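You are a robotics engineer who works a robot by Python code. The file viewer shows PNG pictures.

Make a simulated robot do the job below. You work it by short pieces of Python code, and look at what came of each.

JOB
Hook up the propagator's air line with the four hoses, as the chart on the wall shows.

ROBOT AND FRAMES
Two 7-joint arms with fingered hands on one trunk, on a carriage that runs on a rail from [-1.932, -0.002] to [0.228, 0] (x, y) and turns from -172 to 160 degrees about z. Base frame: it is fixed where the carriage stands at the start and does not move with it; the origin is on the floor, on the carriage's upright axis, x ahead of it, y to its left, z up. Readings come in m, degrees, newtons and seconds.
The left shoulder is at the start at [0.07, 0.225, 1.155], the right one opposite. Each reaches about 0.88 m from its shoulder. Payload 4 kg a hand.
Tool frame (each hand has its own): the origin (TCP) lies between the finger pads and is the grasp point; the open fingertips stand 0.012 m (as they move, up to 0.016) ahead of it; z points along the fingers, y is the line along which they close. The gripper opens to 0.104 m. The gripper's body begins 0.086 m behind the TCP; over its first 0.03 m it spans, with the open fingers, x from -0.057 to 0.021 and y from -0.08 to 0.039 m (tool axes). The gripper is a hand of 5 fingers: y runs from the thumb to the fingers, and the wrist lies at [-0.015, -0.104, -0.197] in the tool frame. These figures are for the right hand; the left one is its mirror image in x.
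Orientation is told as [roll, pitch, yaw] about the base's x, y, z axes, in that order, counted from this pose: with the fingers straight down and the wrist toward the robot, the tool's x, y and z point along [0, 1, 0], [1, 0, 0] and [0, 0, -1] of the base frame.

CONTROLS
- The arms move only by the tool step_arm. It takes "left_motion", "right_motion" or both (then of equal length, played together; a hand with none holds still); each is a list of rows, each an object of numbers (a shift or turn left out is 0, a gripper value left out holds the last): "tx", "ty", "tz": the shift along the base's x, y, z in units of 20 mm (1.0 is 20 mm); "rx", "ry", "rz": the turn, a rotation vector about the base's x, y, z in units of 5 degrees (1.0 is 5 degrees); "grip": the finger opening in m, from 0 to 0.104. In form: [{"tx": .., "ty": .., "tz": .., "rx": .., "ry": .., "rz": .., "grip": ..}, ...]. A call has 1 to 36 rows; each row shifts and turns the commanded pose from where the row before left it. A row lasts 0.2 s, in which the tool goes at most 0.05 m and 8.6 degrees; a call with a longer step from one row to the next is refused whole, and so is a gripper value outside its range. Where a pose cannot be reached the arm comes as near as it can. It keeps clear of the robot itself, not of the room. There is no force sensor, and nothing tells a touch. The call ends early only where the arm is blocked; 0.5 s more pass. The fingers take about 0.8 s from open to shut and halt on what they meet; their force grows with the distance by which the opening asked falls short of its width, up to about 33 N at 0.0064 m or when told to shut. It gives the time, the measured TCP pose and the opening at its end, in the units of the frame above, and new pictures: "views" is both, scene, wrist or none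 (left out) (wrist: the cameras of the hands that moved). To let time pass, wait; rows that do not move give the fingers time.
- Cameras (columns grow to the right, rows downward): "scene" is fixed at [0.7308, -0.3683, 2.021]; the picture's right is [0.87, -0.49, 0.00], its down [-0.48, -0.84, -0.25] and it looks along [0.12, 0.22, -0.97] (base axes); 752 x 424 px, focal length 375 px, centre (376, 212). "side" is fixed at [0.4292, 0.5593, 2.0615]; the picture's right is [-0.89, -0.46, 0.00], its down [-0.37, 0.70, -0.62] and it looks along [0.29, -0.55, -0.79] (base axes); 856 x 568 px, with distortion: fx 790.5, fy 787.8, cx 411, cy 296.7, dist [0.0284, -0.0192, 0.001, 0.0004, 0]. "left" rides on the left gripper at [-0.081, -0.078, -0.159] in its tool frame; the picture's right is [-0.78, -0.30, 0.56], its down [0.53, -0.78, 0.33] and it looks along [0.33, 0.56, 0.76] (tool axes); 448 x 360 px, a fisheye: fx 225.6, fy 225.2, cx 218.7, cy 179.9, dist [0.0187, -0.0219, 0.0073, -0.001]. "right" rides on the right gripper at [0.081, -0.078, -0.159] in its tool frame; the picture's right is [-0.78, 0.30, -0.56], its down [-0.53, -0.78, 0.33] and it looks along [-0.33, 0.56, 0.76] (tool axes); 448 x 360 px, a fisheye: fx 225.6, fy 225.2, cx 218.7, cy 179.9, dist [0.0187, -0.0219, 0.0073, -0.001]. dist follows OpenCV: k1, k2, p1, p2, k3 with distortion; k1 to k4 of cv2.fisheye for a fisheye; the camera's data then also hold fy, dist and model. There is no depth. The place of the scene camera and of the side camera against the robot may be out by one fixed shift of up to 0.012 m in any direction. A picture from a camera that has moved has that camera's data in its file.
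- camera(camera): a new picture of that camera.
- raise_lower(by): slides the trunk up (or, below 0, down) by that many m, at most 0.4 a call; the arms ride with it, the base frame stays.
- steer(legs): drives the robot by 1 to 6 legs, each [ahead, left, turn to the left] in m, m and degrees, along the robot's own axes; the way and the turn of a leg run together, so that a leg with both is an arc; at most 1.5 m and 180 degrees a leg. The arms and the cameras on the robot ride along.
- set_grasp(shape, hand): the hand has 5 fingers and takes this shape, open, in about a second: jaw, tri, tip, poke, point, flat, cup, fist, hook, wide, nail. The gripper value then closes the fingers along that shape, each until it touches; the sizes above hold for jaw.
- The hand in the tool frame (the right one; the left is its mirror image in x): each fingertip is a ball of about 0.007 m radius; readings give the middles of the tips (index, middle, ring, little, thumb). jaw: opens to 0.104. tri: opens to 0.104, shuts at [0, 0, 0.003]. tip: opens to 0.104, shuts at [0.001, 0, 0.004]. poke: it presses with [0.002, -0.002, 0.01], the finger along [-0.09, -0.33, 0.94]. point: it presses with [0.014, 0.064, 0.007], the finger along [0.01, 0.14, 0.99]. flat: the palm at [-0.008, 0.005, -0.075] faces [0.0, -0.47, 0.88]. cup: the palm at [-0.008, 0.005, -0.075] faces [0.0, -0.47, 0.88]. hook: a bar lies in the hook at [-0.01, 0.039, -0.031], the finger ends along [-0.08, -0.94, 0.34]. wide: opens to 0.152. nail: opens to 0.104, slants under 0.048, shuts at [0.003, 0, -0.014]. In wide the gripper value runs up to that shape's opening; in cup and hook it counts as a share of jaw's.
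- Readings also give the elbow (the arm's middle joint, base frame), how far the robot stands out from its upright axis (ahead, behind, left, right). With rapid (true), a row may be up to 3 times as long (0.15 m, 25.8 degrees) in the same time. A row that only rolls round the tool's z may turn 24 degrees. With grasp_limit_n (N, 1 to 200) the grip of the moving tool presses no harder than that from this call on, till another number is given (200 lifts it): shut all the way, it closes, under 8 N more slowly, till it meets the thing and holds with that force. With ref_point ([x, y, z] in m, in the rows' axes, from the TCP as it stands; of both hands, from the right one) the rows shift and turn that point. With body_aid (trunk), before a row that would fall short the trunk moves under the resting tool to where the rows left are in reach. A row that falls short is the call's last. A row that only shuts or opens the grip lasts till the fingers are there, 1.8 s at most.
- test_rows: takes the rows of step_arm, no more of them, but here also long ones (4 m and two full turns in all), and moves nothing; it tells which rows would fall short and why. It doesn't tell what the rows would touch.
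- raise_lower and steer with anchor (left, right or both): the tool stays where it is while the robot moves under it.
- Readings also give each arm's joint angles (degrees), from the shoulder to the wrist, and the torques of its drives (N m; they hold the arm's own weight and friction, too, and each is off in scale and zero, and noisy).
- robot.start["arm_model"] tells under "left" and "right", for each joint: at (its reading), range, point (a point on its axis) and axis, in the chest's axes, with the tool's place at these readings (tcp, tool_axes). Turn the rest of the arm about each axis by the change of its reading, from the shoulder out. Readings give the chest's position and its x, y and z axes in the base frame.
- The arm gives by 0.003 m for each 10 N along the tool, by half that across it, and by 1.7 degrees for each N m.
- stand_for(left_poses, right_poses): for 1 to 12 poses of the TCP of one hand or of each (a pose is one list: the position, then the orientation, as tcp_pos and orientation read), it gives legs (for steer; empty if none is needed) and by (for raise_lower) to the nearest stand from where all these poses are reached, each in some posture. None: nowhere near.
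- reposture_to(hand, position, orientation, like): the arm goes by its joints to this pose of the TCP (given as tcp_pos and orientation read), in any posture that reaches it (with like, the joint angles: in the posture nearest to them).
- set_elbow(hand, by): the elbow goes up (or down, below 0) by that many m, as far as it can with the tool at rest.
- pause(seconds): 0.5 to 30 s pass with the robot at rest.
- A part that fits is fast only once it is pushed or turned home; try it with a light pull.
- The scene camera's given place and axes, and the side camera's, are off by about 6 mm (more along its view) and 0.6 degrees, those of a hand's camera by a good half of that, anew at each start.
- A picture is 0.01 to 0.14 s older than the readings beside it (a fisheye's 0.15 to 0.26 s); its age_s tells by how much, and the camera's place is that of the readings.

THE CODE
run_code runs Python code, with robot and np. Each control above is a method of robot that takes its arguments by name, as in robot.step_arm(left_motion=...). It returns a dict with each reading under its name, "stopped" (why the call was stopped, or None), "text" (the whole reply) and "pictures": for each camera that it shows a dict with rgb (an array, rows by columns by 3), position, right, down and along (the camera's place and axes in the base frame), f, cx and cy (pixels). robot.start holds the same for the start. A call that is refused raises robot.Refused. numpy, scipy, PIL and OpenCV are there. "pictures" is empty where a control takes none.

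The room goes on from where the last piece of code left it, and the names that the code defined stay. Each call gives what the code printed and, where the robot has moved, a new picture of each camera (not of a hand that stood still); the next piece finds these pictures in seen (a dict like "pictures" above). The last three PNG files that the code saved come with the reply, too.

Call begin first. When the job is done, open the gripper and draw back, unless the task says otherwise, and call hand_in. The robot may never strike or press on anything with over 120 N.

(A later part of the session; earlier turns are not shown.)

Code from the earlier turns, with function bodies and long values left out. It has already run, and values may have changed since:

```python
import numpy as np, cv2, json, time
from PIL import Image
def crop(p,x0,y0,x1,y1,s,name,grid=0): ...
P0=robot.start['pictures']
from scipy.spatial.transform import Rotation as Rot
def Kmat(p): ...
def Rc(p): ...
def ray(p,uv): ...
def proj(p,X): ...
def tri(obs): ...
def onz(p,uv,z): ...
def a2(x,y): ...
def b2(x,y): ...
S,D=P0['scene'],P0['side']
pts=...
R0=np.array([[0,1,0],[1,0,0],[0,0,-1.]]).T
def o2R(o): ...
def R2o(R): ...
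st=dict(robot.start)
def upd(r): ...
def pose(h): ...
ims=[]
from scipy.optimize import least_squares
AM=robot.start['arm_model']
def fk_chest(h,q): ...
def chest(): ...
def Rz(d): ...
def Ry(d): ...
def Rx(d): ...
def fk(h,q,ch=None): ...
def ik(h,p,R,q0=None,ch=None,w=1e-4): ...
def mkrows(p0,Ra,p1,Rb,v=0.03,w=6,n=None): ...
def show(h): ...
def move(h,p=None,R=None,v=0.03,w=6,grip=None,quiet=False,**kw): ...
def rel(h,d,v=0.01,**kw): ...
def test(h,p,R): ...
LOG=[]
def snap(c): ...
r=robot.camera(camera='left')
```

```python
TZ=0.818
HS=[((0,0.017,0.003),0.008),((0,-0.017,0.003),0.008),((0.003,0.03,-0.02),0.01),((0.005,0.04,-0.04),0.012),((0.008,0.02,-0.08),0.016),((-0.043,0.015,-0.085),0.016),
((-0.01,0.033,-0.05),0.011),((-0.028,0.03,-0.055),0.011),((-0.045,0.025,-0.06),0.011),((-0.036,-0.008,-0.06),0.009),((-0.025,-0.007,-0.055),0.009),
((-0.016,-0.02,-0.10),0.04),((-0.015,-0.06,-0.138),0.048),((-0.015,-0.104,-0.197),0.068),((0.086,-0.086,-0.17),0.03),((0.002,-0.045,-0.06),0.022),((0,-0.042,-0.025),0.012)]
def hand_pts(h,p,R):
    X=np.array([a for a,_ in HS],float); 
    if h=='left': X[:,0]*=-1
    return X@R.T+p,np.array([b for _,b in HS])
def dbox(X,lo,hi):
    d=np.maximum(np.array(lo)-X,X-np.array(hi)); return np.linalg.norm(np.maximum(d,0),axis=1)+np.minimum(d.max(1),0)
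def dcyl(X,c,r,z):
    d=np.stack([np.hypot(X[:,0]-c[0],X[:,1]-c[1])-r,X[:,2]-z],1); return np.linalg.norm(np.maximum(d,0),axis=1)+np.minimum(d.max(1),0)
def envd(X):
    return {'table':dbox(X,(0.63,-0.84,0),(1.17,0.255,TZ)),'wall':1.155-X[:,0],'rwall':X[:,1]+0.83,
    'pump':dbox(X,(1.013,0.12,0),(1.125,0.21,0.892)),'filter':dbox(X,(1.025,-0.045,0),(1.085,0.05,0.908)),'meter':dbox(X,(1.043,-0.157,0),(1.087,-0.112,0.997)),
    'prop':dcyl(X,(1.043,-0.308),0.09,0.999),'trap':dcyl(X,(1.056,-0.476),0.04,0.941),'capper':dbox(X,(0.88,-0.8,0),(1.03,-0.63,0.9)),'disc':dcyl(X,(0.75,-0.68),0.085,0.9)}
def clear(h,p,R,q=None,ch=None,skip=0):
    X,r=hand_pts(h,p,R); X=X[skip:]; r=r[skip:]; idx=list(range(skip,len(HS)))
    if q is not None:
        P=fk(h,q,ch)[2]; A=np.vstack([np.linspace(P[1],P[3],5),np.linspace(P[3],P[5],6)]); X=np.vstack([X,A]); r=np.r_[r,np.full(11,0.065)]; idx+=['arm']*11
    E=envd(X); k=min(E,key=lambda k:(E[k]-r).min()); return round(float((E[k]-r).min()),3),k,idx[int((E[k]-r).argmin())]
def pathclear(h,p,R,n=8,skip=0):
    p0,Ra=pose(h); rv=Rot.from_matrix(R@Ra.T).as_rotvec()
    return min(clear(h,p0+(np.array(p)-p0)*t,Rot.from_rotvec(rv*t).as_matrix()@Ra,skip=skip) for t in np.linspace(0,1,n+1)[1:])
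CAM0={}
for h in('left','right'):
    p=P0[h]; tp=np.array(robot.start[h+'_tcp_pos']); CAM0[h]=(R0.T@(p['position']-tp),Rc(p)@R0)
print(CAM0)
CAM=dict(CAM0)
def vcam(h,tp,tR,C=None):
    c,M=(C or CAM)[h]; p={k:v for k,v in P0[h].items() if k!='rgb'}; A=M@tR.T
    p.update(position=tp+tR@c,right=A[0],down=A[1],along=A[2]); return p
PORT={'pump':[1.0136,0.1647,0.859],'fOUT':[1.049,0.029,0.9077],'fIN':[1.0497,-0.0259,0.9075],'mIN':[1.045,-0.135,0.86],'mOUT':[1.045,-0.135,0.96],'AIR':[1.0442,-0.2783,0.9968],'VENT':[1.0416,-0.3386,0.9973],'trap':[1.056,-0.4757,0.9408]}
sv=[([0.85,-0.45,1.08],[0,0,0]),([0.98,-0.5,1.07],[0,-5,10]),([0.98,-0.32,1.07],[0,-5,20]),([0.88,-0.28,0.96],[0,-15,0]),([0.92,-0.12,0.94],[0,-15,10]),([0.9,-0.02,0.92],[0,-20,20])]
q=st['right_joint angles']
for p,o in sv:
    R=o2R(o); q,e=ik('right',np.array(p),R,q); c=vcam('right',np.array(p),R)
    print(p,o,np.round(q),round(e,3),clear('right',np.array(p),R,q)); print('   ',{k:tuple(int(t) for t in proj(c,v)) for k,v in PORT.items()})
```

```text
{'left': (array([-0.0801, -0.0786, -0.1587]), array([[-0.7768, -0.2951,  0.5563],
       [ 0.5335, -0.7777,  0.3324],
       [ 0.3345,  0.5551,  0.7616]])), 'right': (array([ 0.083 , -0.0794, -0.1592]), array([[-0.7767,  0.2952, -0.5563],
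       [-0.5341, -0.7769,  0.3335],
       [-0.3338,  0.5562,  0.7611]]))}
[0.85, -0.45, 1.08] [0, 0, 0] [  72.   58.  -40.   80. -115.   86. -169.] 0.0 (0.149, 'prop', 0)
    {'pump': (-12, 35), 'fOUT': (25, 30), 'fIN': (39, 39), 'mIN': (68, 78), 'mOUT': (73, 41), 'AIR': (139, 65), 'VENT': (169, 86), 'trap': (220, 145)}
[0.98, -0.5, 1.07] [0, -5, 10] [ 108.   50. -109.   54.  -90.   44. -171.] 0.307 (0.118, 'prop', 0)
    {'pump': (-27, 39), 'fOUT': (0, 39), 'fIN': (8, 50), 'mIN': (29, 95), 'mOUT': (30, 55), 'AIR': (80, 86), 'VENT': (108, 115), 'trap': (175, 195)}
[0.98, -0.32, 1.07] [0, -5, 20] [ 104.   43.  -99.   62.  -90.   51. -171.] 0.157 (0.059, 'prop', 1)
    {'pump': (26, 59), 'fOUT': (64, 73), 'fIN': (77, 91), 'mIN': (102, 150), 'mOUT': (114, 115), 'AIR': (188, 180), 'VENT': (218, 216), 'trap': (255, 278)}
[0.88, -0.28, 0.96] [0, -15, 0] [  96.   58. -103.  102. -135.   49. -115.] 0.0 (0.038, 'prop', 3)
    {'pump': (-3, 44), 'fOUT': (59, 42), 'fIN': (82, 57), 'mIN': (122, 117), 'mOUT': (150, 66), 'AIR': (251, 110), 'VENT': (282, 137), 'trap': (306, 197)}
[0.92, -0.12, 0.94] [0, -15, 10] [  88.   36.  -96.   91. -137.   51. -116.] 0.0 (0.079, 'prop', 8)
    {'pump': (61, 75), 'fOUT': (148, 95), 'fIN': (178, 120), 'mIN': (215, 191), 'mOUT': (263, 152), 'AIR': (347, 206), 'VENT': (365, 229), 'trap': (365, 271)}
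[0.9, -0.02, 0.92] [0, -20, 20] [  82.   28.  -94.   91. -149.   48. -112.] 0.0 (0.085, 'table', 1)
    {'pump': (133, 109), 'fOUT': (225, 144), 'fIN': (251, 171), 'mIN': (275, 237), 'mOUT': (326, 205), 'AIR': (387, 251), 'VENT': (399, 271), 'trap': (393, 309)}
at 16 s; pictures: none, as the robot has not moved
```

```python
move('left',[0.68,0.36,1.15],o2R([0,-10,0]),v=0.04)
def go(h,p,R,v=0.035,w=6,minc=0.015,skip=0,**kw):
    pc=pathclear(h,p,R,skip=skip)
    if pc[0]<minc: raise Exception('path too near '+str(pc))
    p0,Ra=pose(h); t=robot.test_rows(**{h+'_motion':mkrows(p0,Ra,np.array(p,float),R,0.05,8)})
    global lastt; lastt=t
    if 'short' in t['text'] and 'no row' not in t['text'].lower() and 'none' not in t['text'].lower(): raise Exception(t['text'])
    return move(h,p,R,v=v,w=w,**kw)
t=test('right',np.array([0.85,-0.45,1.08]),o2R([0,-15,10])); print(t)
t=test('right',np.array([1.1,-0.45,1.08]),o2R([0,0,0])); print(t)
```

```text
left [0.6775 0.359  1.1488] [0.0, -10.2, -0.2] open 0.104 q [80.9, 83.4, -45.2, 125.2, 79.2, -83.8, 39.7] elb [0.3377, 0.5653, 1.1608] chest [0.2153, 0.0003, 1.1554]
   err mm [-2.5 -1.  -1.2] deg [-0.  -0.2 -0.2]
right hand would fall short: row 6 (row 6: joint 7 at its end (1 is at the shoulder); short by 0.018 m and 1.0 degrees; another posture of the arm reaches the last pose; with body_aid the robot looks for a place from which the rows are in reach)
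right fingertips at the last pose, as now bent (base frame): [[0.907, -0.44, 1.093], [0.837, -0.462, 1.124], [0.834, -0.478, 1.132], [0.834, -0.49, 1.138], [0.795, -0.46, 1.064]]
{'stopped': None, 'text': 'right hand would fall short: row 6 (row 6: joint 7 at its end (1 is at the shoulder); short by 0.018 m and 1.0 degrees; another posture of the arm reaches the last pose; with body_aid the robot looks for a place from which the rows are in reach)\nright fingertips at the last pose, as now bent (base frame): [[0.907, -0.44, 1.093], [0.837, -0.462, 1.124], [0.834, -0.478, 1.132], [0.834, -0.49, 1.138], [0.795, -0.46, 1.064]]', 'right hand would fall short': 'row 6 (row 6: joint 7 at its end (1 is at the shoulder); short by 0.018 m and 1.0 degrees; another posture of the arm reaches the last pose; with body_aid the robot looks for a place from which the rows are in reach)', 'right fingertips at the last pose, as now bent (base frame)': [[0.907, -0.44, 1.093], [0.837, -0.462, 1.124], [0.834, -0.478, 1.132], [0.834, -0.49, 1.138], [0.795, -0.46, 1.064]], 'pictures': {}}
right hand would fall short: row 8, 9, 10, 11 (row 8: joint 7 at its end (1 is at the shoulder); short by 0.025 m and 0.0 degrees; no clear posture reaches the last pose from here; with body_aid the robot looks for a place from which the rows are in reach)
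right fingertips at the last pose, as now bent (base frame): [[1.159, -0.45, 1.077], [1.097, -0.459, 1.126], [1.094, -0.475, 1.135], [1.093, -0.486, 1.141], [1.042, -0.45, 1.078]]
{'stopped': None, 'text': 'right hand would fall short: row 8, 9, 10, 11 (row 8: joint 7 at its end (1 is at the shoulder); short by 0.025 m and 0.0 degrees; no clear posture reaches the last pose from here; with body_aid the robot looks for a place from which the rows are in reach)\nright fingertips at the last pose, as now bent (base frame): [[1.159, -0.45, 1.077], [1.097, -0.459, 1.126], [1.094, -0.475, 1.135], [1.093, -0.486, 1.141], [1.042, -0.45, 1.078]]', 'right hand would fall short': 'row 8, 9, 10, 11 (row 8: joint 7 at its end (1 is at the shoulder); short by 0.025 m and 0.0 degrees; no clear posture reaches the last pose from here; with body_aid the robot looks for a place from which the rows are in reach)', 'right fingertips at the last pose, as now bent (base frame)': [[1.159, -0.45, 1.077], [1.097, -0.459, 1.126], [1.094, -0.475, 1.135], [1.093, -0.486, 1.141], [1.042, -0.45, 1.078]], 'pictures': {}}
at 20 s; pictures: scene, left, side
```

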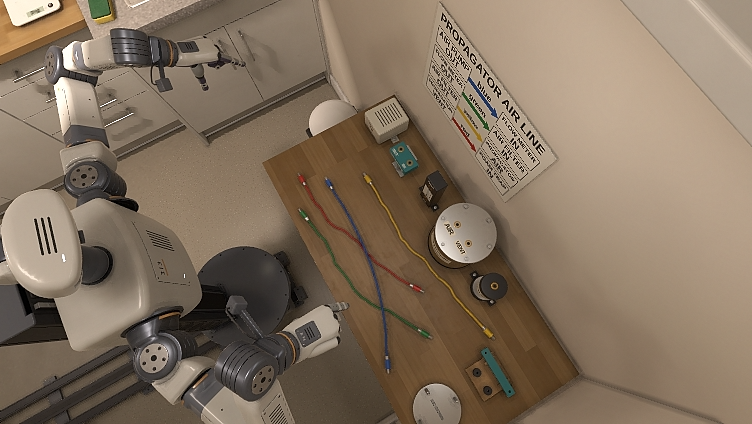

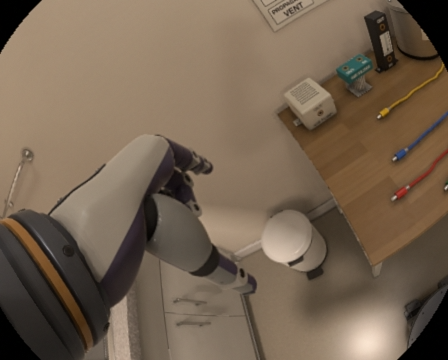

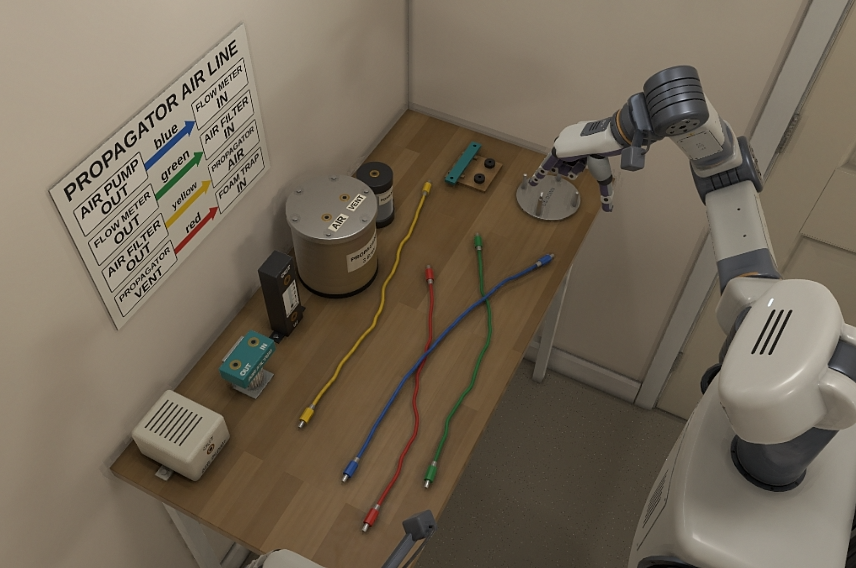

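```python
def rod(a,t):
    K=np.array([[0,-a[2],a[1]],[a[2],0,-a[0]],[-a[1],a[0],0]]); return np.eye(3)+np.sin(t)*K+(1-np.cos(t))*K@K
AMx={h:(np.array([np.array(a)/np.linalg.norm(a) for a in AM[h]['axis']]),np.array(AM[h]['point']),np.array(AM[h]['at']),np.array(AM[h]['tcp']),np.array(AM[h]['tool_axes']).T,np.array(AM[h]['range'])) for h in AM}
def fkj(h,q,ch):
    ax,pt,at,tcp,TA,rg=AMx[h]; t,R=ch[0].copy(),ch[1].copy(); P=np.zeros((7,3));A=np.zeros((7,3))
    for i in range(7):
        P[i]=R@pt[i]+t; A[i]=R@ax[i]; Ri=rod(ax[i],np.radians(q[i]-at[i])); t=t+R@(pt[i]-Ri@pt[i]); R=R@Ri
    p=R@tcp+t; J=np.vstack([np.cross(A,p-P).T,A.T]); return p,R@TA,P,J
def ik2(h,p,R,q0,ch=None,it=40,cen=0.0):
    ch=ch or chest(); rg=AMx[h][5]; q=np.array(q0,float); mid=rg.mean(1); half=(rg[:,1]-rg[:,0])/2
    W=np.diag([1,1,1,.25,.25,.25])
    for k in range(it):
        a,B,P,J=fkj(h,q,ch); e=W@np.r_[p-a,cv2.Rodrigues(R@B.T)[0].ravel()]; J=W@J
        if np.linalg.norm(e)<2e-4 and (cen==0 or k>it-8): break
        Ji=J.T@np.linalg.inv(J@J.T+1e-4*np.eye(6)); dq=np.degrees(Ji@e)
        if cen and k<it-8: dq+=(np.eye(7)-Ji@J)@(-cen*((q-mid)/half)**5*30)
        m=np.abs(dq).max(); q=np.clip(q+dq*min(1,25/max(m,1e-9)),rg[:,0],rg[:,1])
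    a,B,P,J=fkj(h,q,ch); return q,np.linalg.norm(W@np.r_[p-a,cv2.Rodrigues(R@B.T)[0].ravel()])
def marg(h,q): rg=AMx[h][5]; return float(np.minimum(q-rg[:,0],rg[:,1]-q).min())
rng=np.random.default_rng(0)
def sols(h,p,R,ch=None,n=14):
    ch=ch or chest(); out={}
    for i in range(n):
        q0=np.r_[rng.uniform(40,110),rng.uniform(10,70),rng.uniform(-90,0),rng.uniform(50,110),rng.uniform(-140,140),(-1)**i*60,rng.uniform(-140,140)]
        q,e=ik2(h,np.array(p,float),R,q0,ch,cen=0.5)
        if e<1e-3:
            k=(int(np.sign(q[5])),); c=clear(h,np.array(p,float),R,q,ch,skip=len(HS))
            sc=min(marg(h,q),30)+(0 if c[0]>0.02 else -100)
            if k not in out or sc>out[k][0]: out[k]=(sc,q,c)
    return out
def hand_pts(h,p,R):
    X=np.array([a for a,_ in HS],float)
    if h=='left': X[:,0]*=-1
    return X@R.T+p,np.array([b for _,b in HS])
def gR(h,s,back,a):
    # s: stem direction (base); back: direction (perp. to s) from which the hand comes; a: tilt of stem toward the fingers
    s=np.array(s,float);s/=np.linalg.norm(s); d=-np.array(back,float); d-=s*(d@s); d/=np.linalg.norm(d)
    ca,sa=np.cos(np.radians(a)),np.sin(np.radians(a)); z=s*sa+d*ca; x=(s*ca-d*sa)*(1 if h=='right' else -1)
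    return np.array([x,np.cross(z,x),z]).T
def CH(hd,z=1.155,x=0.215): return np.array([x,0,z]),Rz(hd)
def rep(nm,h,p,R,ch=None):
    o=sols(h,p,R,ch); print(nm,h,np.round(R2o(R)),clear(h,np.array(p,float),R,skip=2),{k[0]:(round(v[0]),[int(x) for x in v[1]]) for k,v in o.items()})
a=30
def sd(d): return np.array([np.sin(np.radians(d)),np.cos(np.radians(d))])
for hd in(0,25):
    ch=CH(hd); print('heading',hd)
    rep('pickL','right',[0.8,0.073,0.829],gR('right',[0,1,0],[0,0,1],a),ch)
    for ro in(0,-30,-60):
        b=[0,np.sin(np.radians(ro)),np.cos(np.radians(ro))]
        rep('pump%d'%ro,'right',[1.0,0.165,0.859],gR('right',[1,0,0],b,a),ch)
        rep('mIN%d'%ro,'right',[1.03,-0.135,0.86],gR('right',[1,0,0],b,a),ch)
    for yw in(-30,0,30):
        b=Rz(yw)@[-1,0,0]
        rep('fIN%d'%yw,'right',[1.05,-0.026,0.923],gR('right',[0,0,-1],b,a),ch)
        rep('trap%d'%yw,'right',[1.056,-0.476,0.956],gR('right',[0,0,-1],b,a),ch)
for hd in(0,-25):
    ch=CH(hd); print('heading',hd)
    rep('pickR','left',[0.71,-0.53,0.829],gR('left',[-.4,-1,0],[0,0,1],a),ch)
    for ro in(0,30,60):
        b=[0,np.sin(np.radians(ro)),np.cos(np.radians(ro))]
        rep('pump%d'%ro,'left',[1.0,0.165,0.859],gR('left',[1,0,0],b,a),ch)
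        rep('mIN%d'%ro,'left',[1.03,-0.135,0.86],gR('left',[1,0,0],b,a),ch)
    for yw in(-30,0,30):
        b=Rz(yw)@[-1,0,0]
        rep('fIN%d'%yw,'left',[1.05,-0.026,0.923],gR('left',[0,0,-1],b,a),ch)
        rep('AIR%d'%yw,'left',[1.044,-0.278,1.012],gR('left',[0,0,-1],b,a),ch)
```

```text
heading 0
pickL right [30.  0.  0.] (0.02, 'table', 2) {-1: (30, [54, 20, -71, 94, 29, -57, 83]), 1: (17, [66, 22, -88, 94, -147, 51, -83])}
pump0 right [ 30.   0. -90.] (0.01, 'pump', 2) {}
mIN0 right [ 30.   0. -90.] (0.012, 'meter', 2) {}
pump-30 right [ 30.  30. -90.] (0.01, 'pump', 2) {}
mIN-30 right [ 30.  30. -90.] (0.014, 'meter', 16) {1: (27, [82, 5, -97, 29, -107, 63, -42]), -1: (17, [66, -6, -10, 29, -7, -74, 118])}
pump-60 right [ 30.  60. -90.] (0.01, 'pump', 2) {}
mIN-60 right [ 30.  60. -90.] (0.0, 'prop', 13) {-1: (-70, [76, 15, -82, 32, 91, -53, 125]), 1: (-70, [75, 15, -78, 32, -91, 54, -54])}
fIN-30 right [-60.   0.  60.] (0.012, 'filter', 2) {-1: (29, [73, 6, -80, 50, 17, -37, -7]), 1: (15, [93, 0, -128, 50, -148, 27, -149])}
trap-30 right [-60.   0.  60.] (0.012, 'trap', 2) {-1: (30, [69, 38, -50, 36, 94, -31, -109]), 1: (30, [78, 41, -82, 36, -54, 23, 64])}
fIN0 right [-60.   0.  90.] (0.012, 'filter', 2) {1: (30, [80, 13, -95, 47, -61, 13, 77]), -1: (30, [68, 11, -63, 47, 82, -26, -95])}
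trap0 right [-60.   0.  90.] (0.012, 'trap', 2) {}
fIN30 right [-60.   0. 120.] (-0.009, 'prop', 13) {}
trap30 right [-60.   0. 120.] (0.012, 'trap', 2) {}
heading 25
pickL right [30.  0.  0.] (0.02, 'table', 2) {1: (8, [45, 54, -66, 115, -155, 58, -77]), -1: (28, [62, 57, -86, 115, 23, -54, 113])}
pump0 right [ 30.   0. -90.] (0.01, 'pump', 2) {}
mIN0 right [ 30.   0. -90.] (0.012, 'meter', 2) {1: (29, [87, 39, -111, 64, -125, 85, -20]), -1: (24, [46, 1, 17, 64, -52, -86, 102])}
pump-30 right [ 30.  30. -90.] (0.01, 'pump', 2) {1: (30, [84, 11, -101, 42, -110, 74, -10]), -1: (21, [61, -2, -20, 42, -5, -89, 145])}
mIN-30 right [ 30.  30. -90.] (0.014, 'meter', 16) {1: (30, [82, 54, -96, 72, -115, 68, -22]), -1: (29, [50, 45, -39, 72, 36, -86, 142])}
pump-60 right [ 30.  60. -90.] (0.01, 'pump', 2) {1: (30, [78, 29, -91, 62, -109, 51, -2]), -1: (25, [47, 1, -4, 62, 9, -80, 142])}
mIN-60 right [ 30.  60. -90.] (0.0, 'prop', 13) {1: (-70, [49, 58, -47, 70, -106, 59, -38]), -1: (-70, [37, 47, -18, 70, 57, -72, 135])}
fIN-30 right [-60.   0.  60.] (0.012, 'filter', 2) {-1: (30, [45, 38, -39, 84, 6, -53, -19])}
trap-30 right [-60.   0.  60.] (0.012, 'trap', 2) {1: (30, [52, 86, -65, 62, -43, 14, 63]), -1: (30, [42, 85, -53, 62, 132, -15, -114])}
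fIN0 right [-60.   0.  90.] (0.012, 'filter', 2) {-1: (30, [86, 57, -106, 80, 37, -7, -14]), 1: (30, [50, 53, -49, 80, -119, 26, 115])}
trap0 right [-60.   0.  90.] (0.012, 'trap', 2) {}
fIN30 right [-60.   0. 120.] (-0.009, 'prop', 13) {1: (-70, [66, 53, -69, 56, -39, 45, 34]), -1: (-70, [49, 41, -24, 56, 102, -60, -134])}
trap30 right [-60.   0. 120.] (0.012, 'trap', 2) {}
heading 0
pickR left [-30.   0. -22.] (0.02, 'table', 2) {}
pump0 left [-30.   0.  90.] (0.01, 'pump', 2) {1: (25, [84, 1, -110, 36, -123, 78, -33]), -1: (23, [67, 0, -56, 36, 4, -87, 131])}
mIN0 left [-30.   0.  90.] (-0.01, 'prop', 13) {}
pump30 left [-30.  30.  90.] (0.01, 'pump', 2) {1: (30, [83, 17, -98, 49, -111, 65, -33]), -1: (30, [64, 11, -46, 49, 26, -81, 131])}
mIN30 left [-30.  30.  90.] (0.014, 'meter', 16) {}
pump60 left [-30.  60.  90.] (0.01, 'pump', 2) {1: (30, [78, 26, -89, 49, -86, 50, -47]), -1: (30, [59, 17, -37, 49, 52, -70, 125])}
mIN60 left [-30.  60.  90.] (0.012, 'meter', 2) {}
fIN-30 left [  60.    0. -120.] (0.013, 'filter', 2) {}
AIR-30 left [  60.    0. -120.] (0.01, 'prop', 2) {}
fIN0 left [ 60.   0. -90.] (0.015, 'filter', 2) {1: (29, [83, 6, -103, 41, -55, 10, 79]), -1: (29, [71, 5, -69, 41, 82, -22, -90])}
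AIR0 left [ 60.   0. -90.] (0.01, 'prop', 2) {}
fIN30 left [ 60.   0. -60.] (0.018, 'filter', 2) {-1: (20, [75, -2, -83, 41, 17, -36, -4]), 1: (16, [91, -7, -128, 41, -140, 27, -155])}
AIR30 left [ 60.   0. -60.] (0.01, 'prop', 2) {}
heading -25
pickR left [-30.   0. -22.] (0.02, 'table', 2) {}
pump0 left [-30.   0.  90.] (0.01, 'pump', 2) {1: (27, [88, 47, -111, 76, -128, 87, -16]), -1: (25, [39, 3, 15, 76, -47, -90, 98])}
mIN0 left [-30.   0.  90.] (-0.01, 'prop', 13) {}
pump30 left [-30.  30.  90.] (0.01, 'pump', 2) {1: (30, [81, 61, -94, 81, -118, 69, -20]), -1: (27, [42, 51, -33, 81, 37, -88, 143])}
mIN30 left [-30.  30.  90.] (0.014, 'meter', 16) {1: (30, [83, 12, -100, 36, -110, 72, -17]), -1: (19, [62, -4, -3, 36, -19, -84, 136])}
pump60 left [-30.  60.  90.] (0.01, 'pump', 2) {1: (30, [66, 70, -79, 78, -92, 47, -34]), -1: (29, [44, 66, -47, 78, 77, -56, 143])}
mIN60 left [-30.  60.  90.] (0.012, 'meter', 2) {1: (30, [76, 30, -86, 56, -107, 52, -11]), -1: (28, [51, 10, -13, 56, 20, -76, 143])}
fIN-30 left [  60.    0. -120.] (0.013, 'filter', 2) {1: (30, [75, 49, -86, 56, -27, 38, 30]), -1: (30, [51, 38, -29, 56, 100, -56, -131])}
AIR-30 left [  60.    0. -120.] (0.01, 'prop', 2) {1: (29, [91, 14, -104, 31, -20, 32, 45]), -1: (30, [76, 9, -42, 31, 89, -46, -120])}
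fIN0 left [ 60.   0. -90.] (0.015, 'filter', 2) {1: (30, [46, 41, -38, 78, -129, 34, 114]), -1: (30, [72, 51, -83, 78, 46, -17, -33])}
AIR0 left [ 60.   0. -90.] (0.01, 'prop', 2) {1: (24, [78, 13, -68, 49, -139, 34, 140]), -1: (30, [79, 13, -71, 49, 41, -33, -37])}
fIN30 left [ 60.   0. -60.] (0.018, 'filter', 2) {-1: (30, [51, 33, -46, 79, 3, -55, -14]), 1: (1, [40, -10, 19, 79, 162, 49, 104])}
AIR30 left [ 60.   0. -60.] (0.01, 'prop', 2) {1: (0, [94, -7, -121, 26, -125, 43, -171]), -1: (18, [85, -5, -83, 26, 22, -49, -1])}
at 20 s; pictures: none, as the robot has not moved
```

```python
def go(h,p,R,v=0.035,w=6,minc=0.015,skip=0,**kw):
    p=np.array(p,float); pc=pathclear(h,p,R,skip=skip)
    if pc[0]<minc: raise Exception('path too near '+str(pc))
    p0,Ra=pose(h); t=robot.test_rows(**{h+'_motion':mkrows(p0,Ra,p,R,0.05,8)})
    if 'would fall short' in t['text']: raise Exception(t['text'])
    return move(h,p,R,v=v,w=w,**kw)
q,e=ik2('right',np.array([0.72,-0.33,1.18]),o2R([0,-15,10]),[80,50,-60,100,60,-80,50]);print(q,e)
r=upd(robot.reposture_to(hand='right',position=[0.72,-0.33,1.18],orientation=[0,-15,10],like=[float(x) for x in q])); show('right')
SV=[]
for p,o in [([0.86,-0.5,1.06],[0,-15,5]),([0.99,-0.55,1.05],[0,-20,15]),([1.0,-0.34,1.07],[0,-15,20]),([0.88,-0.28,0.96],[0,-15,0]),([0.92,-0.14,0.93],[0,-20,10]),([0.92,0.0,0.92],[0,-25,20])]:
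    go('right',p,o2R(o)); SV.append(snap('right'))
def mont(ps,name,nc=3,s=1.0):
    ims=[cv2.resize(np.asarray(p['rgb'] if isinstance(p,dict) else p),None,fx=s,fy=s,interpolation=cv2.INTER_CUBIC) for p in ps]
    H=max(i.shape[0] for i in ims);W=max(i.shape[1] for i in ims); nr=(len(ims)+nc-1)//nc
    M=np.zeros((H*nr,W*nc,3),np.uint8)
    for i,im in enumerate(ims): M[i//nc*H:i//nc*H+im.shape[0],i%nc*W:i%nc*W+im.shape[1]]=im
    Image.fromarray(M).save(name)
mont(SV,'a.png')
```

```text
[ 85.4907  76.7981 -47.5558 118.3199  80.3518 -79.3948  30.9006] 0.00015433905905332582
right [ 0.7198 -0.3296  1.1805] [0.0, -15.1, 10.0] open 0.0971 q [81.2, 76.2, -43.0, 118.6, 79.6, -80.2, 30.7] elb [0.3835, -0.5519, 1.1611] chest [0.2155, 0.0, 1.1572]
right [ 0.8593 -0.5021  1.0605] [0.1, -15.0, 5.0] open 0.0971 q [69.4, 72.0, -50.7, 81.7, 79.5, -56.3, 1.3] elb [0.4049, -0.5421, 1.125] chest [0.2166, 0.0001, 1.156]
   err mm [-0.7 -2.1  0.5] deg [0.1  0.01 0.03]
Traceback (most recent call last):
  File "code8", line 12, in <module>
    go('right',p,o2R(o)); SV.append(snap('right'))
    ~~^^^^^^^^^^^^^^^^^^
  File "code8", line 6, in go
    if 'would fall short' in t['text']: raise Exception(t['text'])
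                                        ^^^^^^^^^^^^^^^^^^^^^^^^^^
Exception: right hand would fall short: row 3 (row 3: the arm is stretched; short by 0.009 m and 1.0 degrees; no clear posture reaches the last pose from here; it does with the tool turned by [-14.0, -26.0, -7.0] degrees about the base axes; with body_aid the robot looks for a place from which the rows are in reach)
right fingertips at the last pose, as now bent (base frame): [[1.044, -0.534, 1.067], [0.974, -0.562, 1.092], [0.972, -0.579, 1.099], [0.972, -0.591, 1.104], [0.938, -0.563, 1.028]]
at 32 s; pictures: scene, right, side
```

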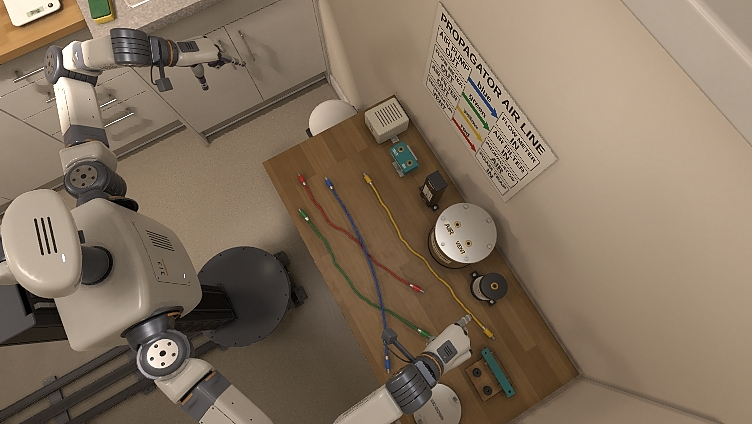

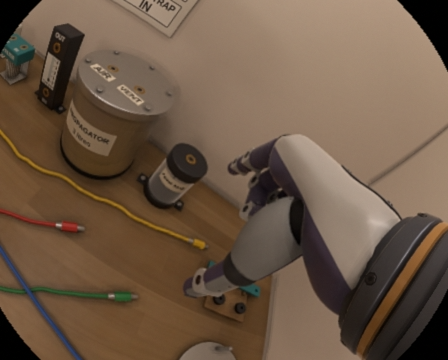

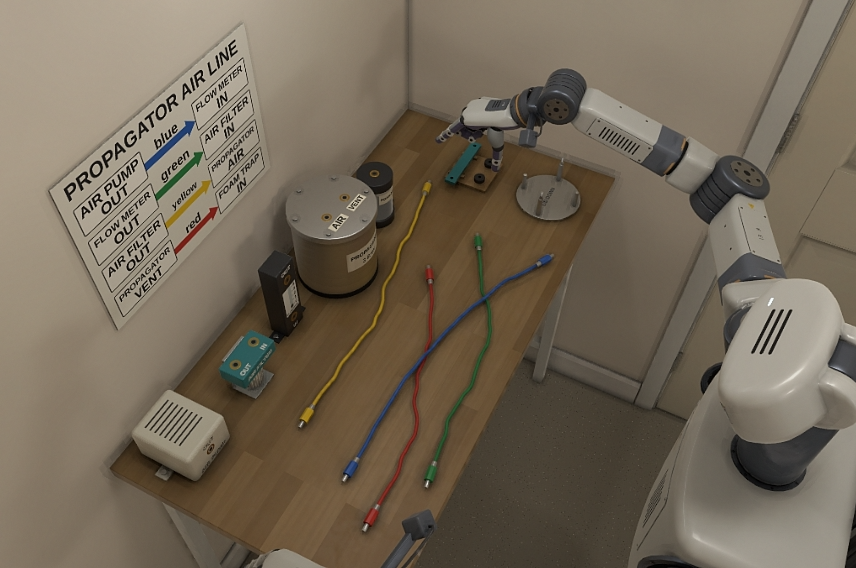

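```python
def mont(ps,name,nc=3,s=1.0):
    ims=[cv2.resize(np.asarray(p['rgb'] if isinstance(p,dict) else p),None,fx=s,fy=s,interpolation=cv2.INTER_CUBIC) for p in ps]
    H=max(i.shape[0] for i in ims);W=max(i.shape[1] for i in ims); nr=(len(ims)+nc-1)//nc
    M=np.zeros((H*nr,W*nc,3),np.uint8)
    for i,im in enumerate(ims): M[i//nc*H:i//nc*H+im.shape[0],i%nc*W:i%nc*W+im.shape[1]]=im
    Image.fromarray(M).save(name)
for p,o in [([0.98,-0.48,1.05],[0,-20,5]),([1.0,-0.33,1.07],[0,-15,10]),([0.92,-0.30,1.04],[0,-15,0]),([0.88,-0.28,0.96],[0,-15,0]),([0.92,-0.14,0.93],[0,-20,10]),([0.99,-0.06,0.96],[0,-15,20]),([0.92,0.03,0.91],[0,-25,25]),([0.83,0.04,0.88],[15,0,10])]:
    try: go('right',p,o2R(o)); SV.append(snap('right'))
    except Exception as e: print(p,e)
mont(SV,'a.png')
```

```text
right [ 0.9805 -0.4766  1.0517] [0.0, -20.0, 5.0] open 0.0971 q [78.0, 51.5, -54.7, 55.3, 75.4, -49.8, -8.0] elb [0.509, -0.4804, 1.1174] chest [0.2142, -0.0005, 1.1536]
   err mm [0.5 3.4 1.7] deg [0. 0. 0.]
right [ 0.9982 -0.3311  1.0677] [-0.1, -15.1, 10.1] open 0.0971 q [81.9, 41.0, -57.7, 61.3, 65.8, -58.2, 5.8] elb [0.5534, -0.432, 1.1285] chest [0.2165, -0.0002, 1.1538]
   err mm [-1.8 -1.1 -2.3] deg [-0.08 -0.12  0.07]
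right [ 0.922  -0.3003  1.0396] [0.1, -15.2, -0.1] open 0.0971 q [75.2, 51.2, -60.4, 90.4, 50.0, -64.9, 37.8] elb [0.5099, -0.476, 1.1098] chest [0.2156, -0.0004, 1.1571]
   err mm [ 2.  -0.3 -0.4] deg [ 0.1  -0.2  -0.07]
right [ 0.8814 -0.281   0.961 ] [-0.1, -14.4, 0.1] open 0.0971 q [64.8, 55.0, -61.8, 101.0, 41.1, -61.7, 48.0] elb [0.4816, -0.4934, 1.0753] chest [0.2157, -0.0004, 1.1572]
   err mm [ 1.4 -1.   1. ] deg [-0.1   0.6   0.07]
right [ 0.9154 -0.1356  0.9296] [0.1, -20.2, 9.9] open 0.0971 q [64.0, 37.8, -66.7, 94.7, 28.4, -56.9, 51.9] elb [0.5424, -0.4181, 1.0413] chest [0.2157, -0.0004, 1.1566]
   err mm [-4.6  4.4 -0.4] deg [ 0.13 -0.18 -0.07]
right [ 0.9935 -0.063   0.9604] [0.0, -15.1, 19.9] open 0.0971 q [75.7, 20.3, -68.9, 65.1, 49.2, -50.4, 27.7] elb [0.6054, -0.3246, 1.084] chest [0.2153, 0.0002, 1.156]
   err mm [ 3.5 -3.   0.4] deg [ 0.03 -0.09 -0.1 ]
right [0.9193 0.0297 0.9097] [-0.3, -24.9, 25.0] open 0.0971 q [63.8, 19.8, -70.5, 83.7, 22.8, -47.4, 48.2] elb [0.5821, -0.319, 1.0187] chest [0.2154, 0.0005, 1.1556]
   err mm [-0.7 -0.3 -0.3] deg [-0.29 -0.02 -0.13]
right [0.8302 0.0407 0.8819] [15.3, -0.2, 10.0] open 0.0971 q [62.0, 18.9, -66.4, 90.2, 40.7, -69.3, 59.8] elb [0.5777, -0.3129, 1.0092] chest [0.216, 0.0, 1.1527]
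   err mm [0.2 0.7 1.9] deg [ 0.33 -0.14  0.  ]
at 54 s; pictures: scene, right, side, a.png
```

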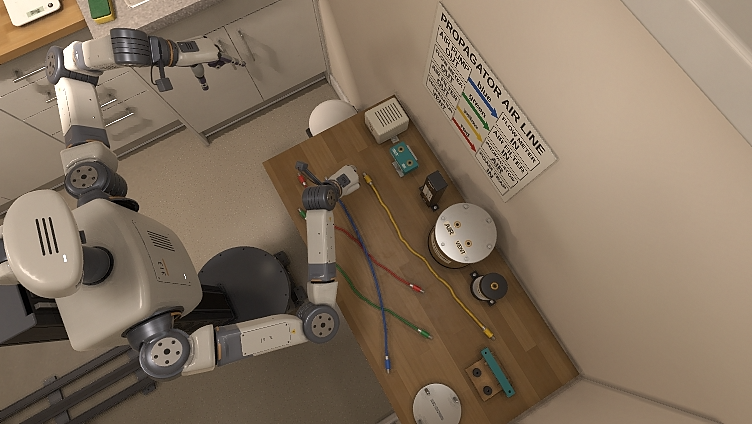

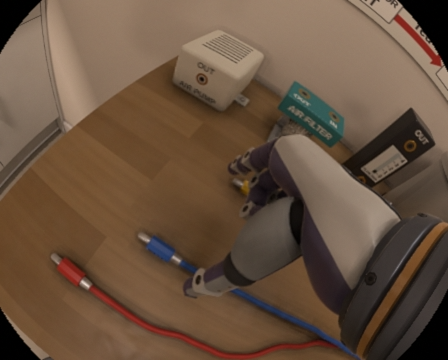

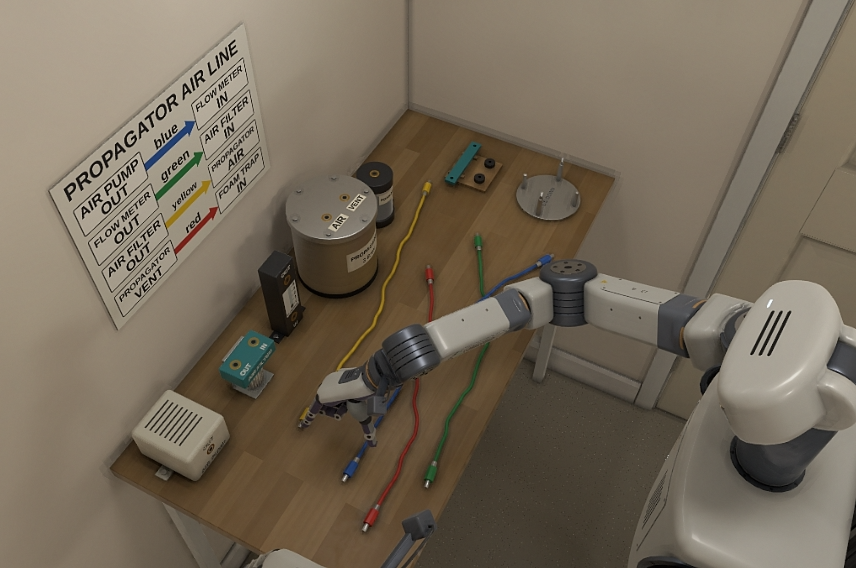

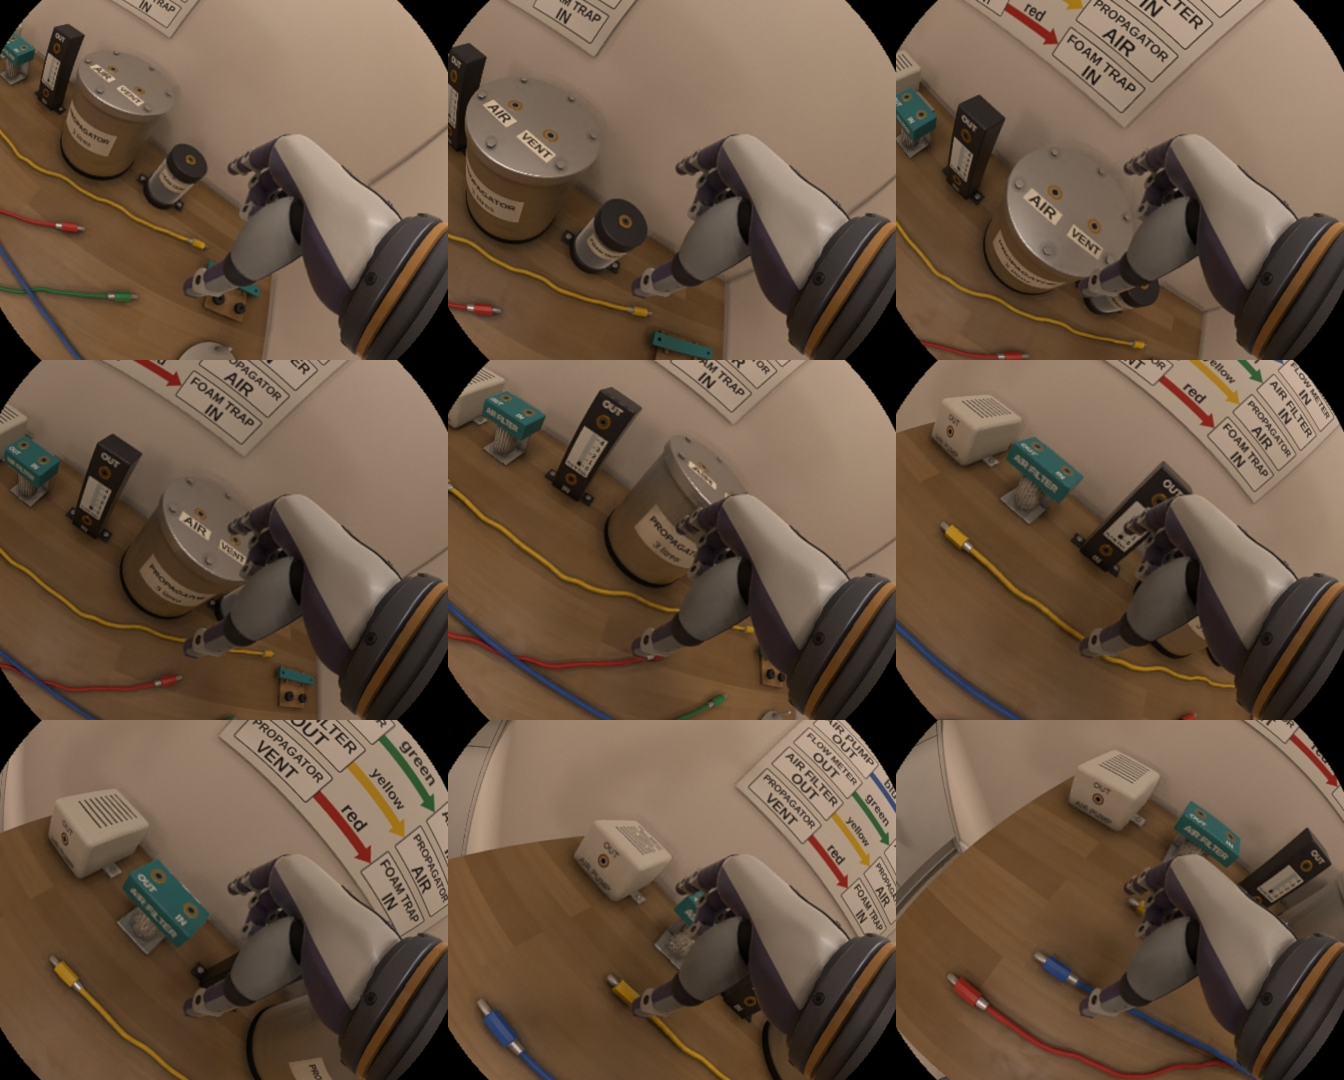

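```python
go('right',[0.8,-0.1,1.0],o2R([0,-15,10]))
go('right',[0.66,-0.45,1.12],o2R([0,-15,0]))
CMD={}
for p,o in [([0.85,0.28,1.0],[0,-15,0]),([0.98,0.2,0.97],[0,-20,0]),([0.93,0.13,0.92],[0,-20,-10]),([0.99,0.03,0.97],[0,-15,-15]),([0.92,-0.03,0.93],[0,-20,-15]),([0.97,-0.12,1.06],[0,-20,-20]),([0.85,-0.05,1.1],[0,-10,-10]),([0.82,0.12,0.92],[-15,0,0])]:
    try: go('left',p,o2R(o)); SV.append(snap('left'))
    except Exception as e: print(p,e)
mont(SV[9:],'a.png')
```

```text
right [ 0.8018 -0.1027  0.9993] [0.2, -14.7, 9.9] open 0.0971 q [68.3, 39.8, -62.6, 117.4, 36.1, -81.6, 58.0] elb [0.5444, -0.4258, 1.0652] chest [0.2151, 0.001, 1.1557]
   err mm [ 1.8 -2.7 -0.7] deg [ 0.14  0.33 -0.05]
right [ 0.6566 -0.4477  1.118 ] [-0.2, -15.3, 0.5] open 0.0971 q [70.3, 107.9, -50.1, 123.8, 87.6, -54.9, 23.9] elb [0.2084, -0.5525, 1.1971] chest [0.2153, 0.0008, 1.1552]
   err mm [-3.4  2.3 -2. ] deg [-0.19 -0.3   0.45]
left [0.8516 0.2804 1.0009] [0.1, -14.6, -0.2] open 0.104 q [67.2, 57.5, -59.1, 107.5, 44.7, -67.6, 48.0] elb [0.4661, 0.5038, 1.087] chest [0.2153, 0.0009, 1.1553]
   err mm [1.6 0.4 0.9] deg [ 0.1   0.4  -0.17]
left [0.9813 0.1993 0.9703] [0.0, -20.2, 0.1] open 0.104 q [69.8, 34.0, -63.5, 79.8, 31.3, -58.1, 47.9] elb [0.5623, 0.4038, 1.0622] chest [0.2152, 0.001, 1.156]
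   err mm [ 1.3 -0.7  0.3] deg [ 0.  -0.2  0.1]
left [0.9289 0.1313 0.9222] [-0.2, -19.9, -9.8] open 0.104 q [63.2, 34.2, -65.0, 90.3, 28.1, -56.0, 49.3] elb [0.5467, 0.4048, 1.0326] chest [0.2153, 0.0008, 1.156]
   err mm [-1.1  1.3  2.2] deg [-0.17  0.13  0.13]
left [0.9903 0.0327 0.97  ] [-0.1, -15.1, -14.9] open 0.104 q [75.4, 14.5, -66.4, 64.5, 40.4, -56.2, 35.7] elb [0.6109, 0.2945, 1.0777] chest [0.2163, 0.0007, 1.1536]
   err mm [0.3 2.7 0. ] deg [-0.12 -0.07  0.07]
left [ 0.9212 -0.0325  0.9301] [0.0, -20.2, -15.0] open 0.104 q [67.8, 14.5, -70.5, 81.6, 22.5, -60.9, 54.4] elb [0.5934, 0.2953, 1.0361] chest [0.2156, 0.0009, 1.1546]
   err mm [ 1.2 -2.5  0.1] deg [-0.05 -0.19 -0.  ]
left [ 0.9687 -0.1211  1.0581] [0.1, -19.7, -20.2] open 0.104 q [84.7, -3.0, -67.7, 55.0, 38.7, -58.4, 39.5] elb [0.6257, 0.1923, 1.1336] chest [0.215, -0.0002, 1.1559]
   err mm [-1.3 -1.1 -1.9] deg [ 0.19  0.25 -0.17]
left [ 0.8528 -0.0488  1.1002] [0.1, -10.4, -10.3] open 0.104 q [87.0, 9.8, -64.7, 86.4, 43.4, -89.5, 55.1] elb [0.6248, 0.2686, 1.1464] chest [0.2164, -0.0002, 1.1541]
   err mm [2.8 1.2 0.2] deg [ 0.03 -0.41 -0.28]
left [0.8192 0.1206 0.9209] [-14.9, 0.3, 0.3] open 0.104 q [60.4, 39.9, -59.5, 104.5, 46.8, -73.3, 61.5] elb [0.5227, 0.429, 1.0291] chest [0.2166, 0.0009, 1.157]
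   err mm [-0.8  0.6  0.9] deg [0.1 0.3 0.3]
at 83 s; pictures: scene, right, left, side, a.png
```

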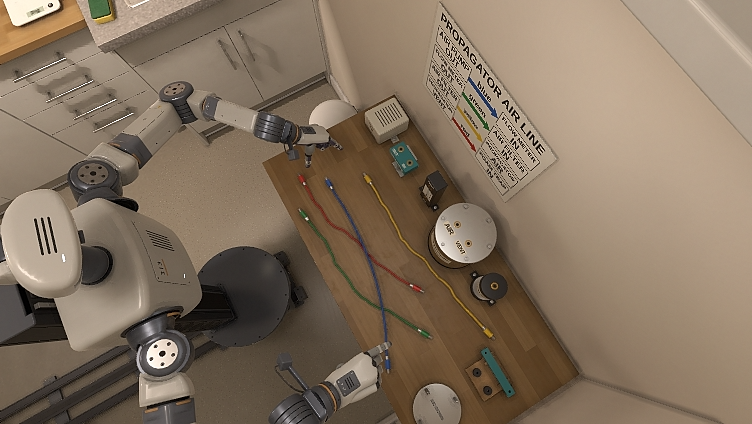

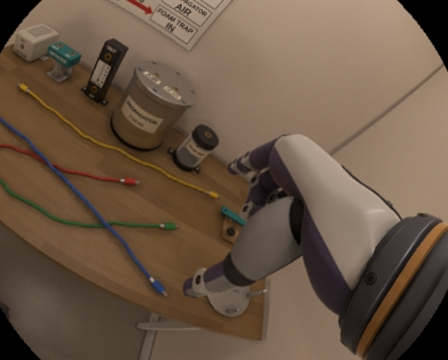

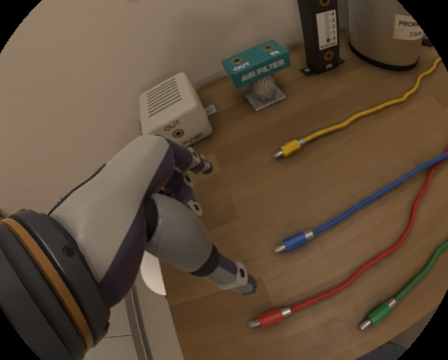

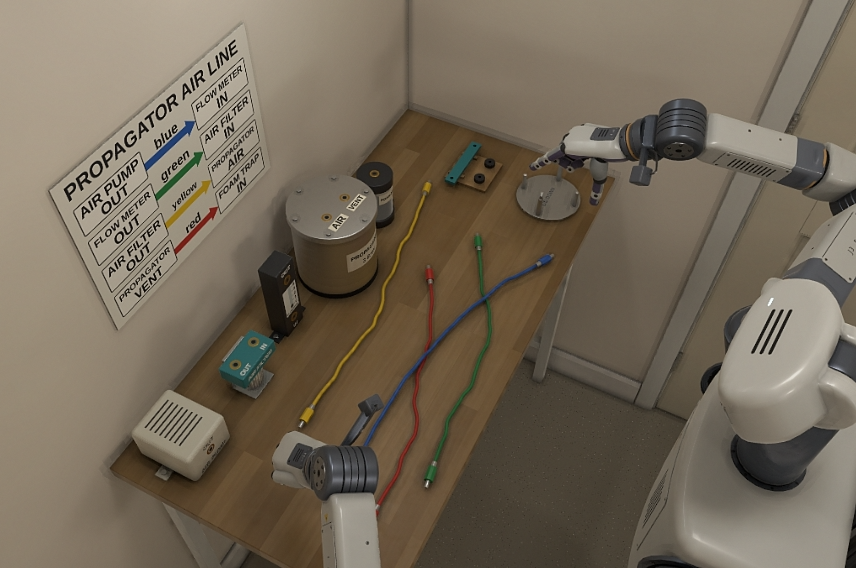

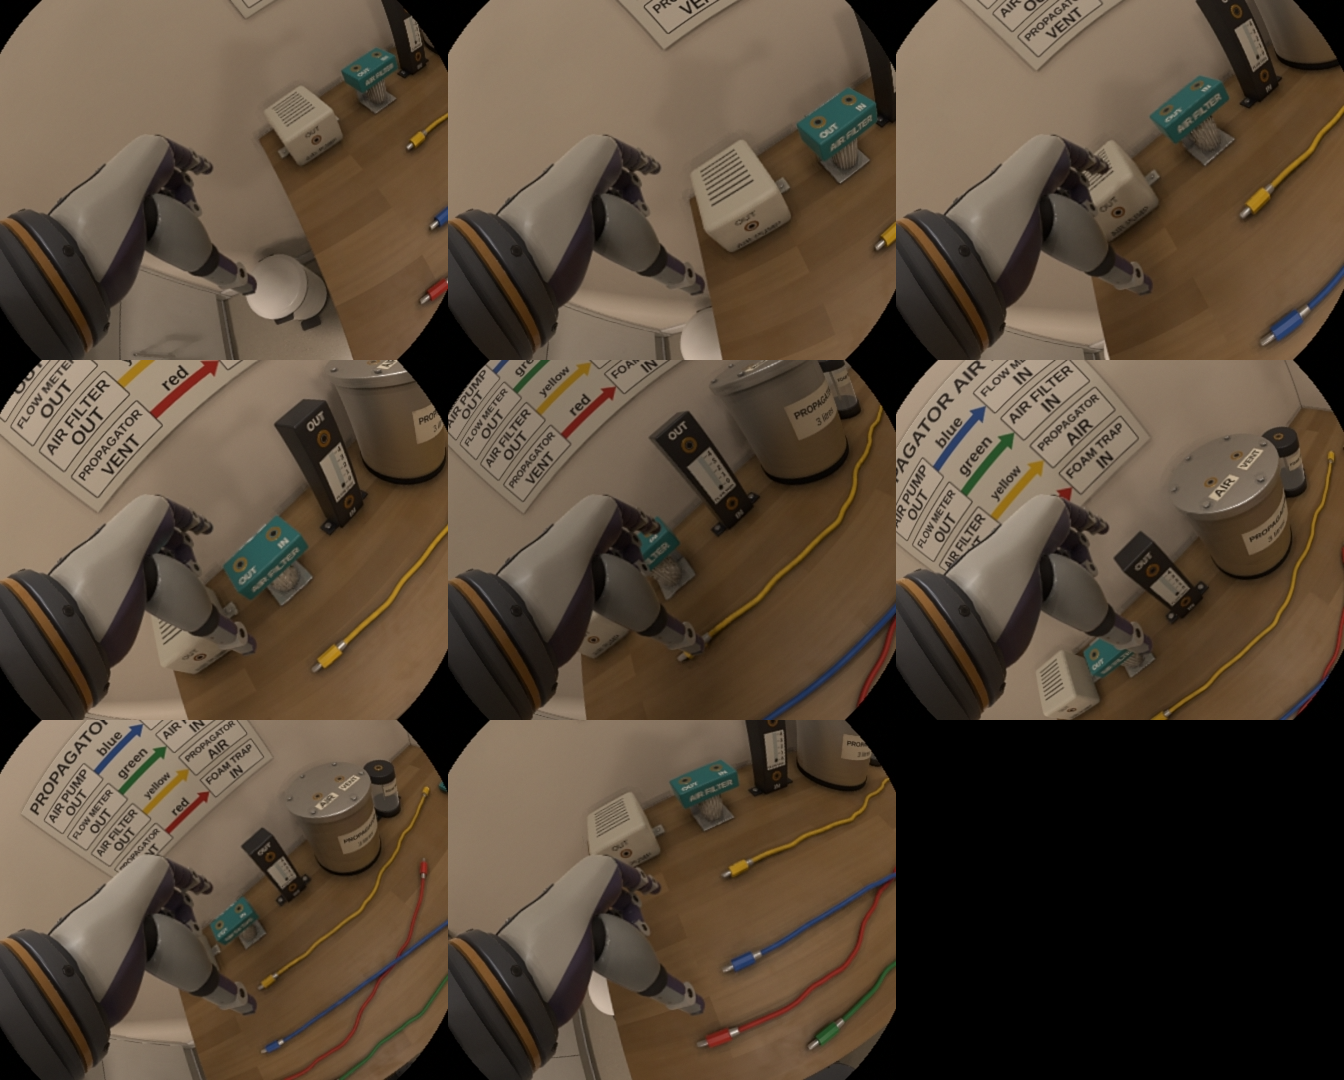

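```python
for h in('left','right'):
    p=P0[h]; p['cam']=h; p['tp']=np.array(robot.start[h+'_tcp_pos']); p['tR']=R0.copy()
P0['side']['cam']='side'; P0['scene']['cam']='scene'
ALL=SV+[P0['left'],P0['right'],P0['side'],P0['scene']]
NRM={k:np.array([-1.,0,0]) if k in('pump','mIN','mOUT') else np.array([0,0,1.]) for k in PORT}
def axes_for(n):
    if abs(n[2])>0.7: u=np.array([0,-1.,0]); v=np.array([-1.,0,0])
    else: u=np.array([0,-1.,0]); v=np.array([0,0,-1.])
    u=u-n*(u@n);u/=np.linalg.norm(u); v=v-n*(v@n)-u*(v@u); v/=np.linalg.norm(v); return u,v
def rect(p,c,u,v,hw=0.02,hh=None,res=0.0004):
    hh=hh or hw; a=np.arange(-round(hw/res),round(hw/res)+1)*res; b=np.arange(-round(hh/res),round(hh/res)+1)*res
    A,B=np.meshgrid(a,b); X=np.array(c)+A[...,None]*u+B[...,None]*v
    uv=proj(p,X.reshape(-1,3)).reshape(A.shape+(2,)).astype(np.float32)
    return cv2.remap(np.asarray(p['rgb']),uv[...,0],uv[...,1],cv2.INTER_CUBIC)
# first guesses for the meter ports
PORT['mOUT']=tri([(SV[4],(605-448,422-360)),(SV[12],(324,438-360)),(SV[2],(964-896,143))])[0]
PORT['mIN']=tri([(SV[4],(571-448,478-360)),(SV[12],(342,504-360))])[0]
print(PORT)
rows=[]
for k in PORT:
    u,v=axes_for(NRM[k]); row=[]
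    for p in ALL:
        im=rect(p,PORT[k],u,v,0.016,res=0.0005); row.append(np.clip(im*1.5,0,255).astype(np.uint8))
    rows.append(np.hstack(row))
Image.fromarray(np.vstack(rows)).save('a.png')
crop(SV[7],0,250,120,350,10,'b.png',10);
```

```text
{'pump': [1.0136, 0.1647, 0.859], 'fOUT': [1.049, 0.029, 0.9077], 'fIN': [1.0497, -0.0259, 0.9075], 'mIN': array([ 1.0489, -0.1386,  0.8528]), 'mOUT': array([ 1.0328, -0.1445,  0.9696]), 'AIR': [1.0442, -0.2783, 0.9968], 'VENT': [1.0416, -0.3386, 0.9973], 'trap': [1.056, -0.4757, 0.9408]}
at 83 s; pictures: a.png, b.png
```

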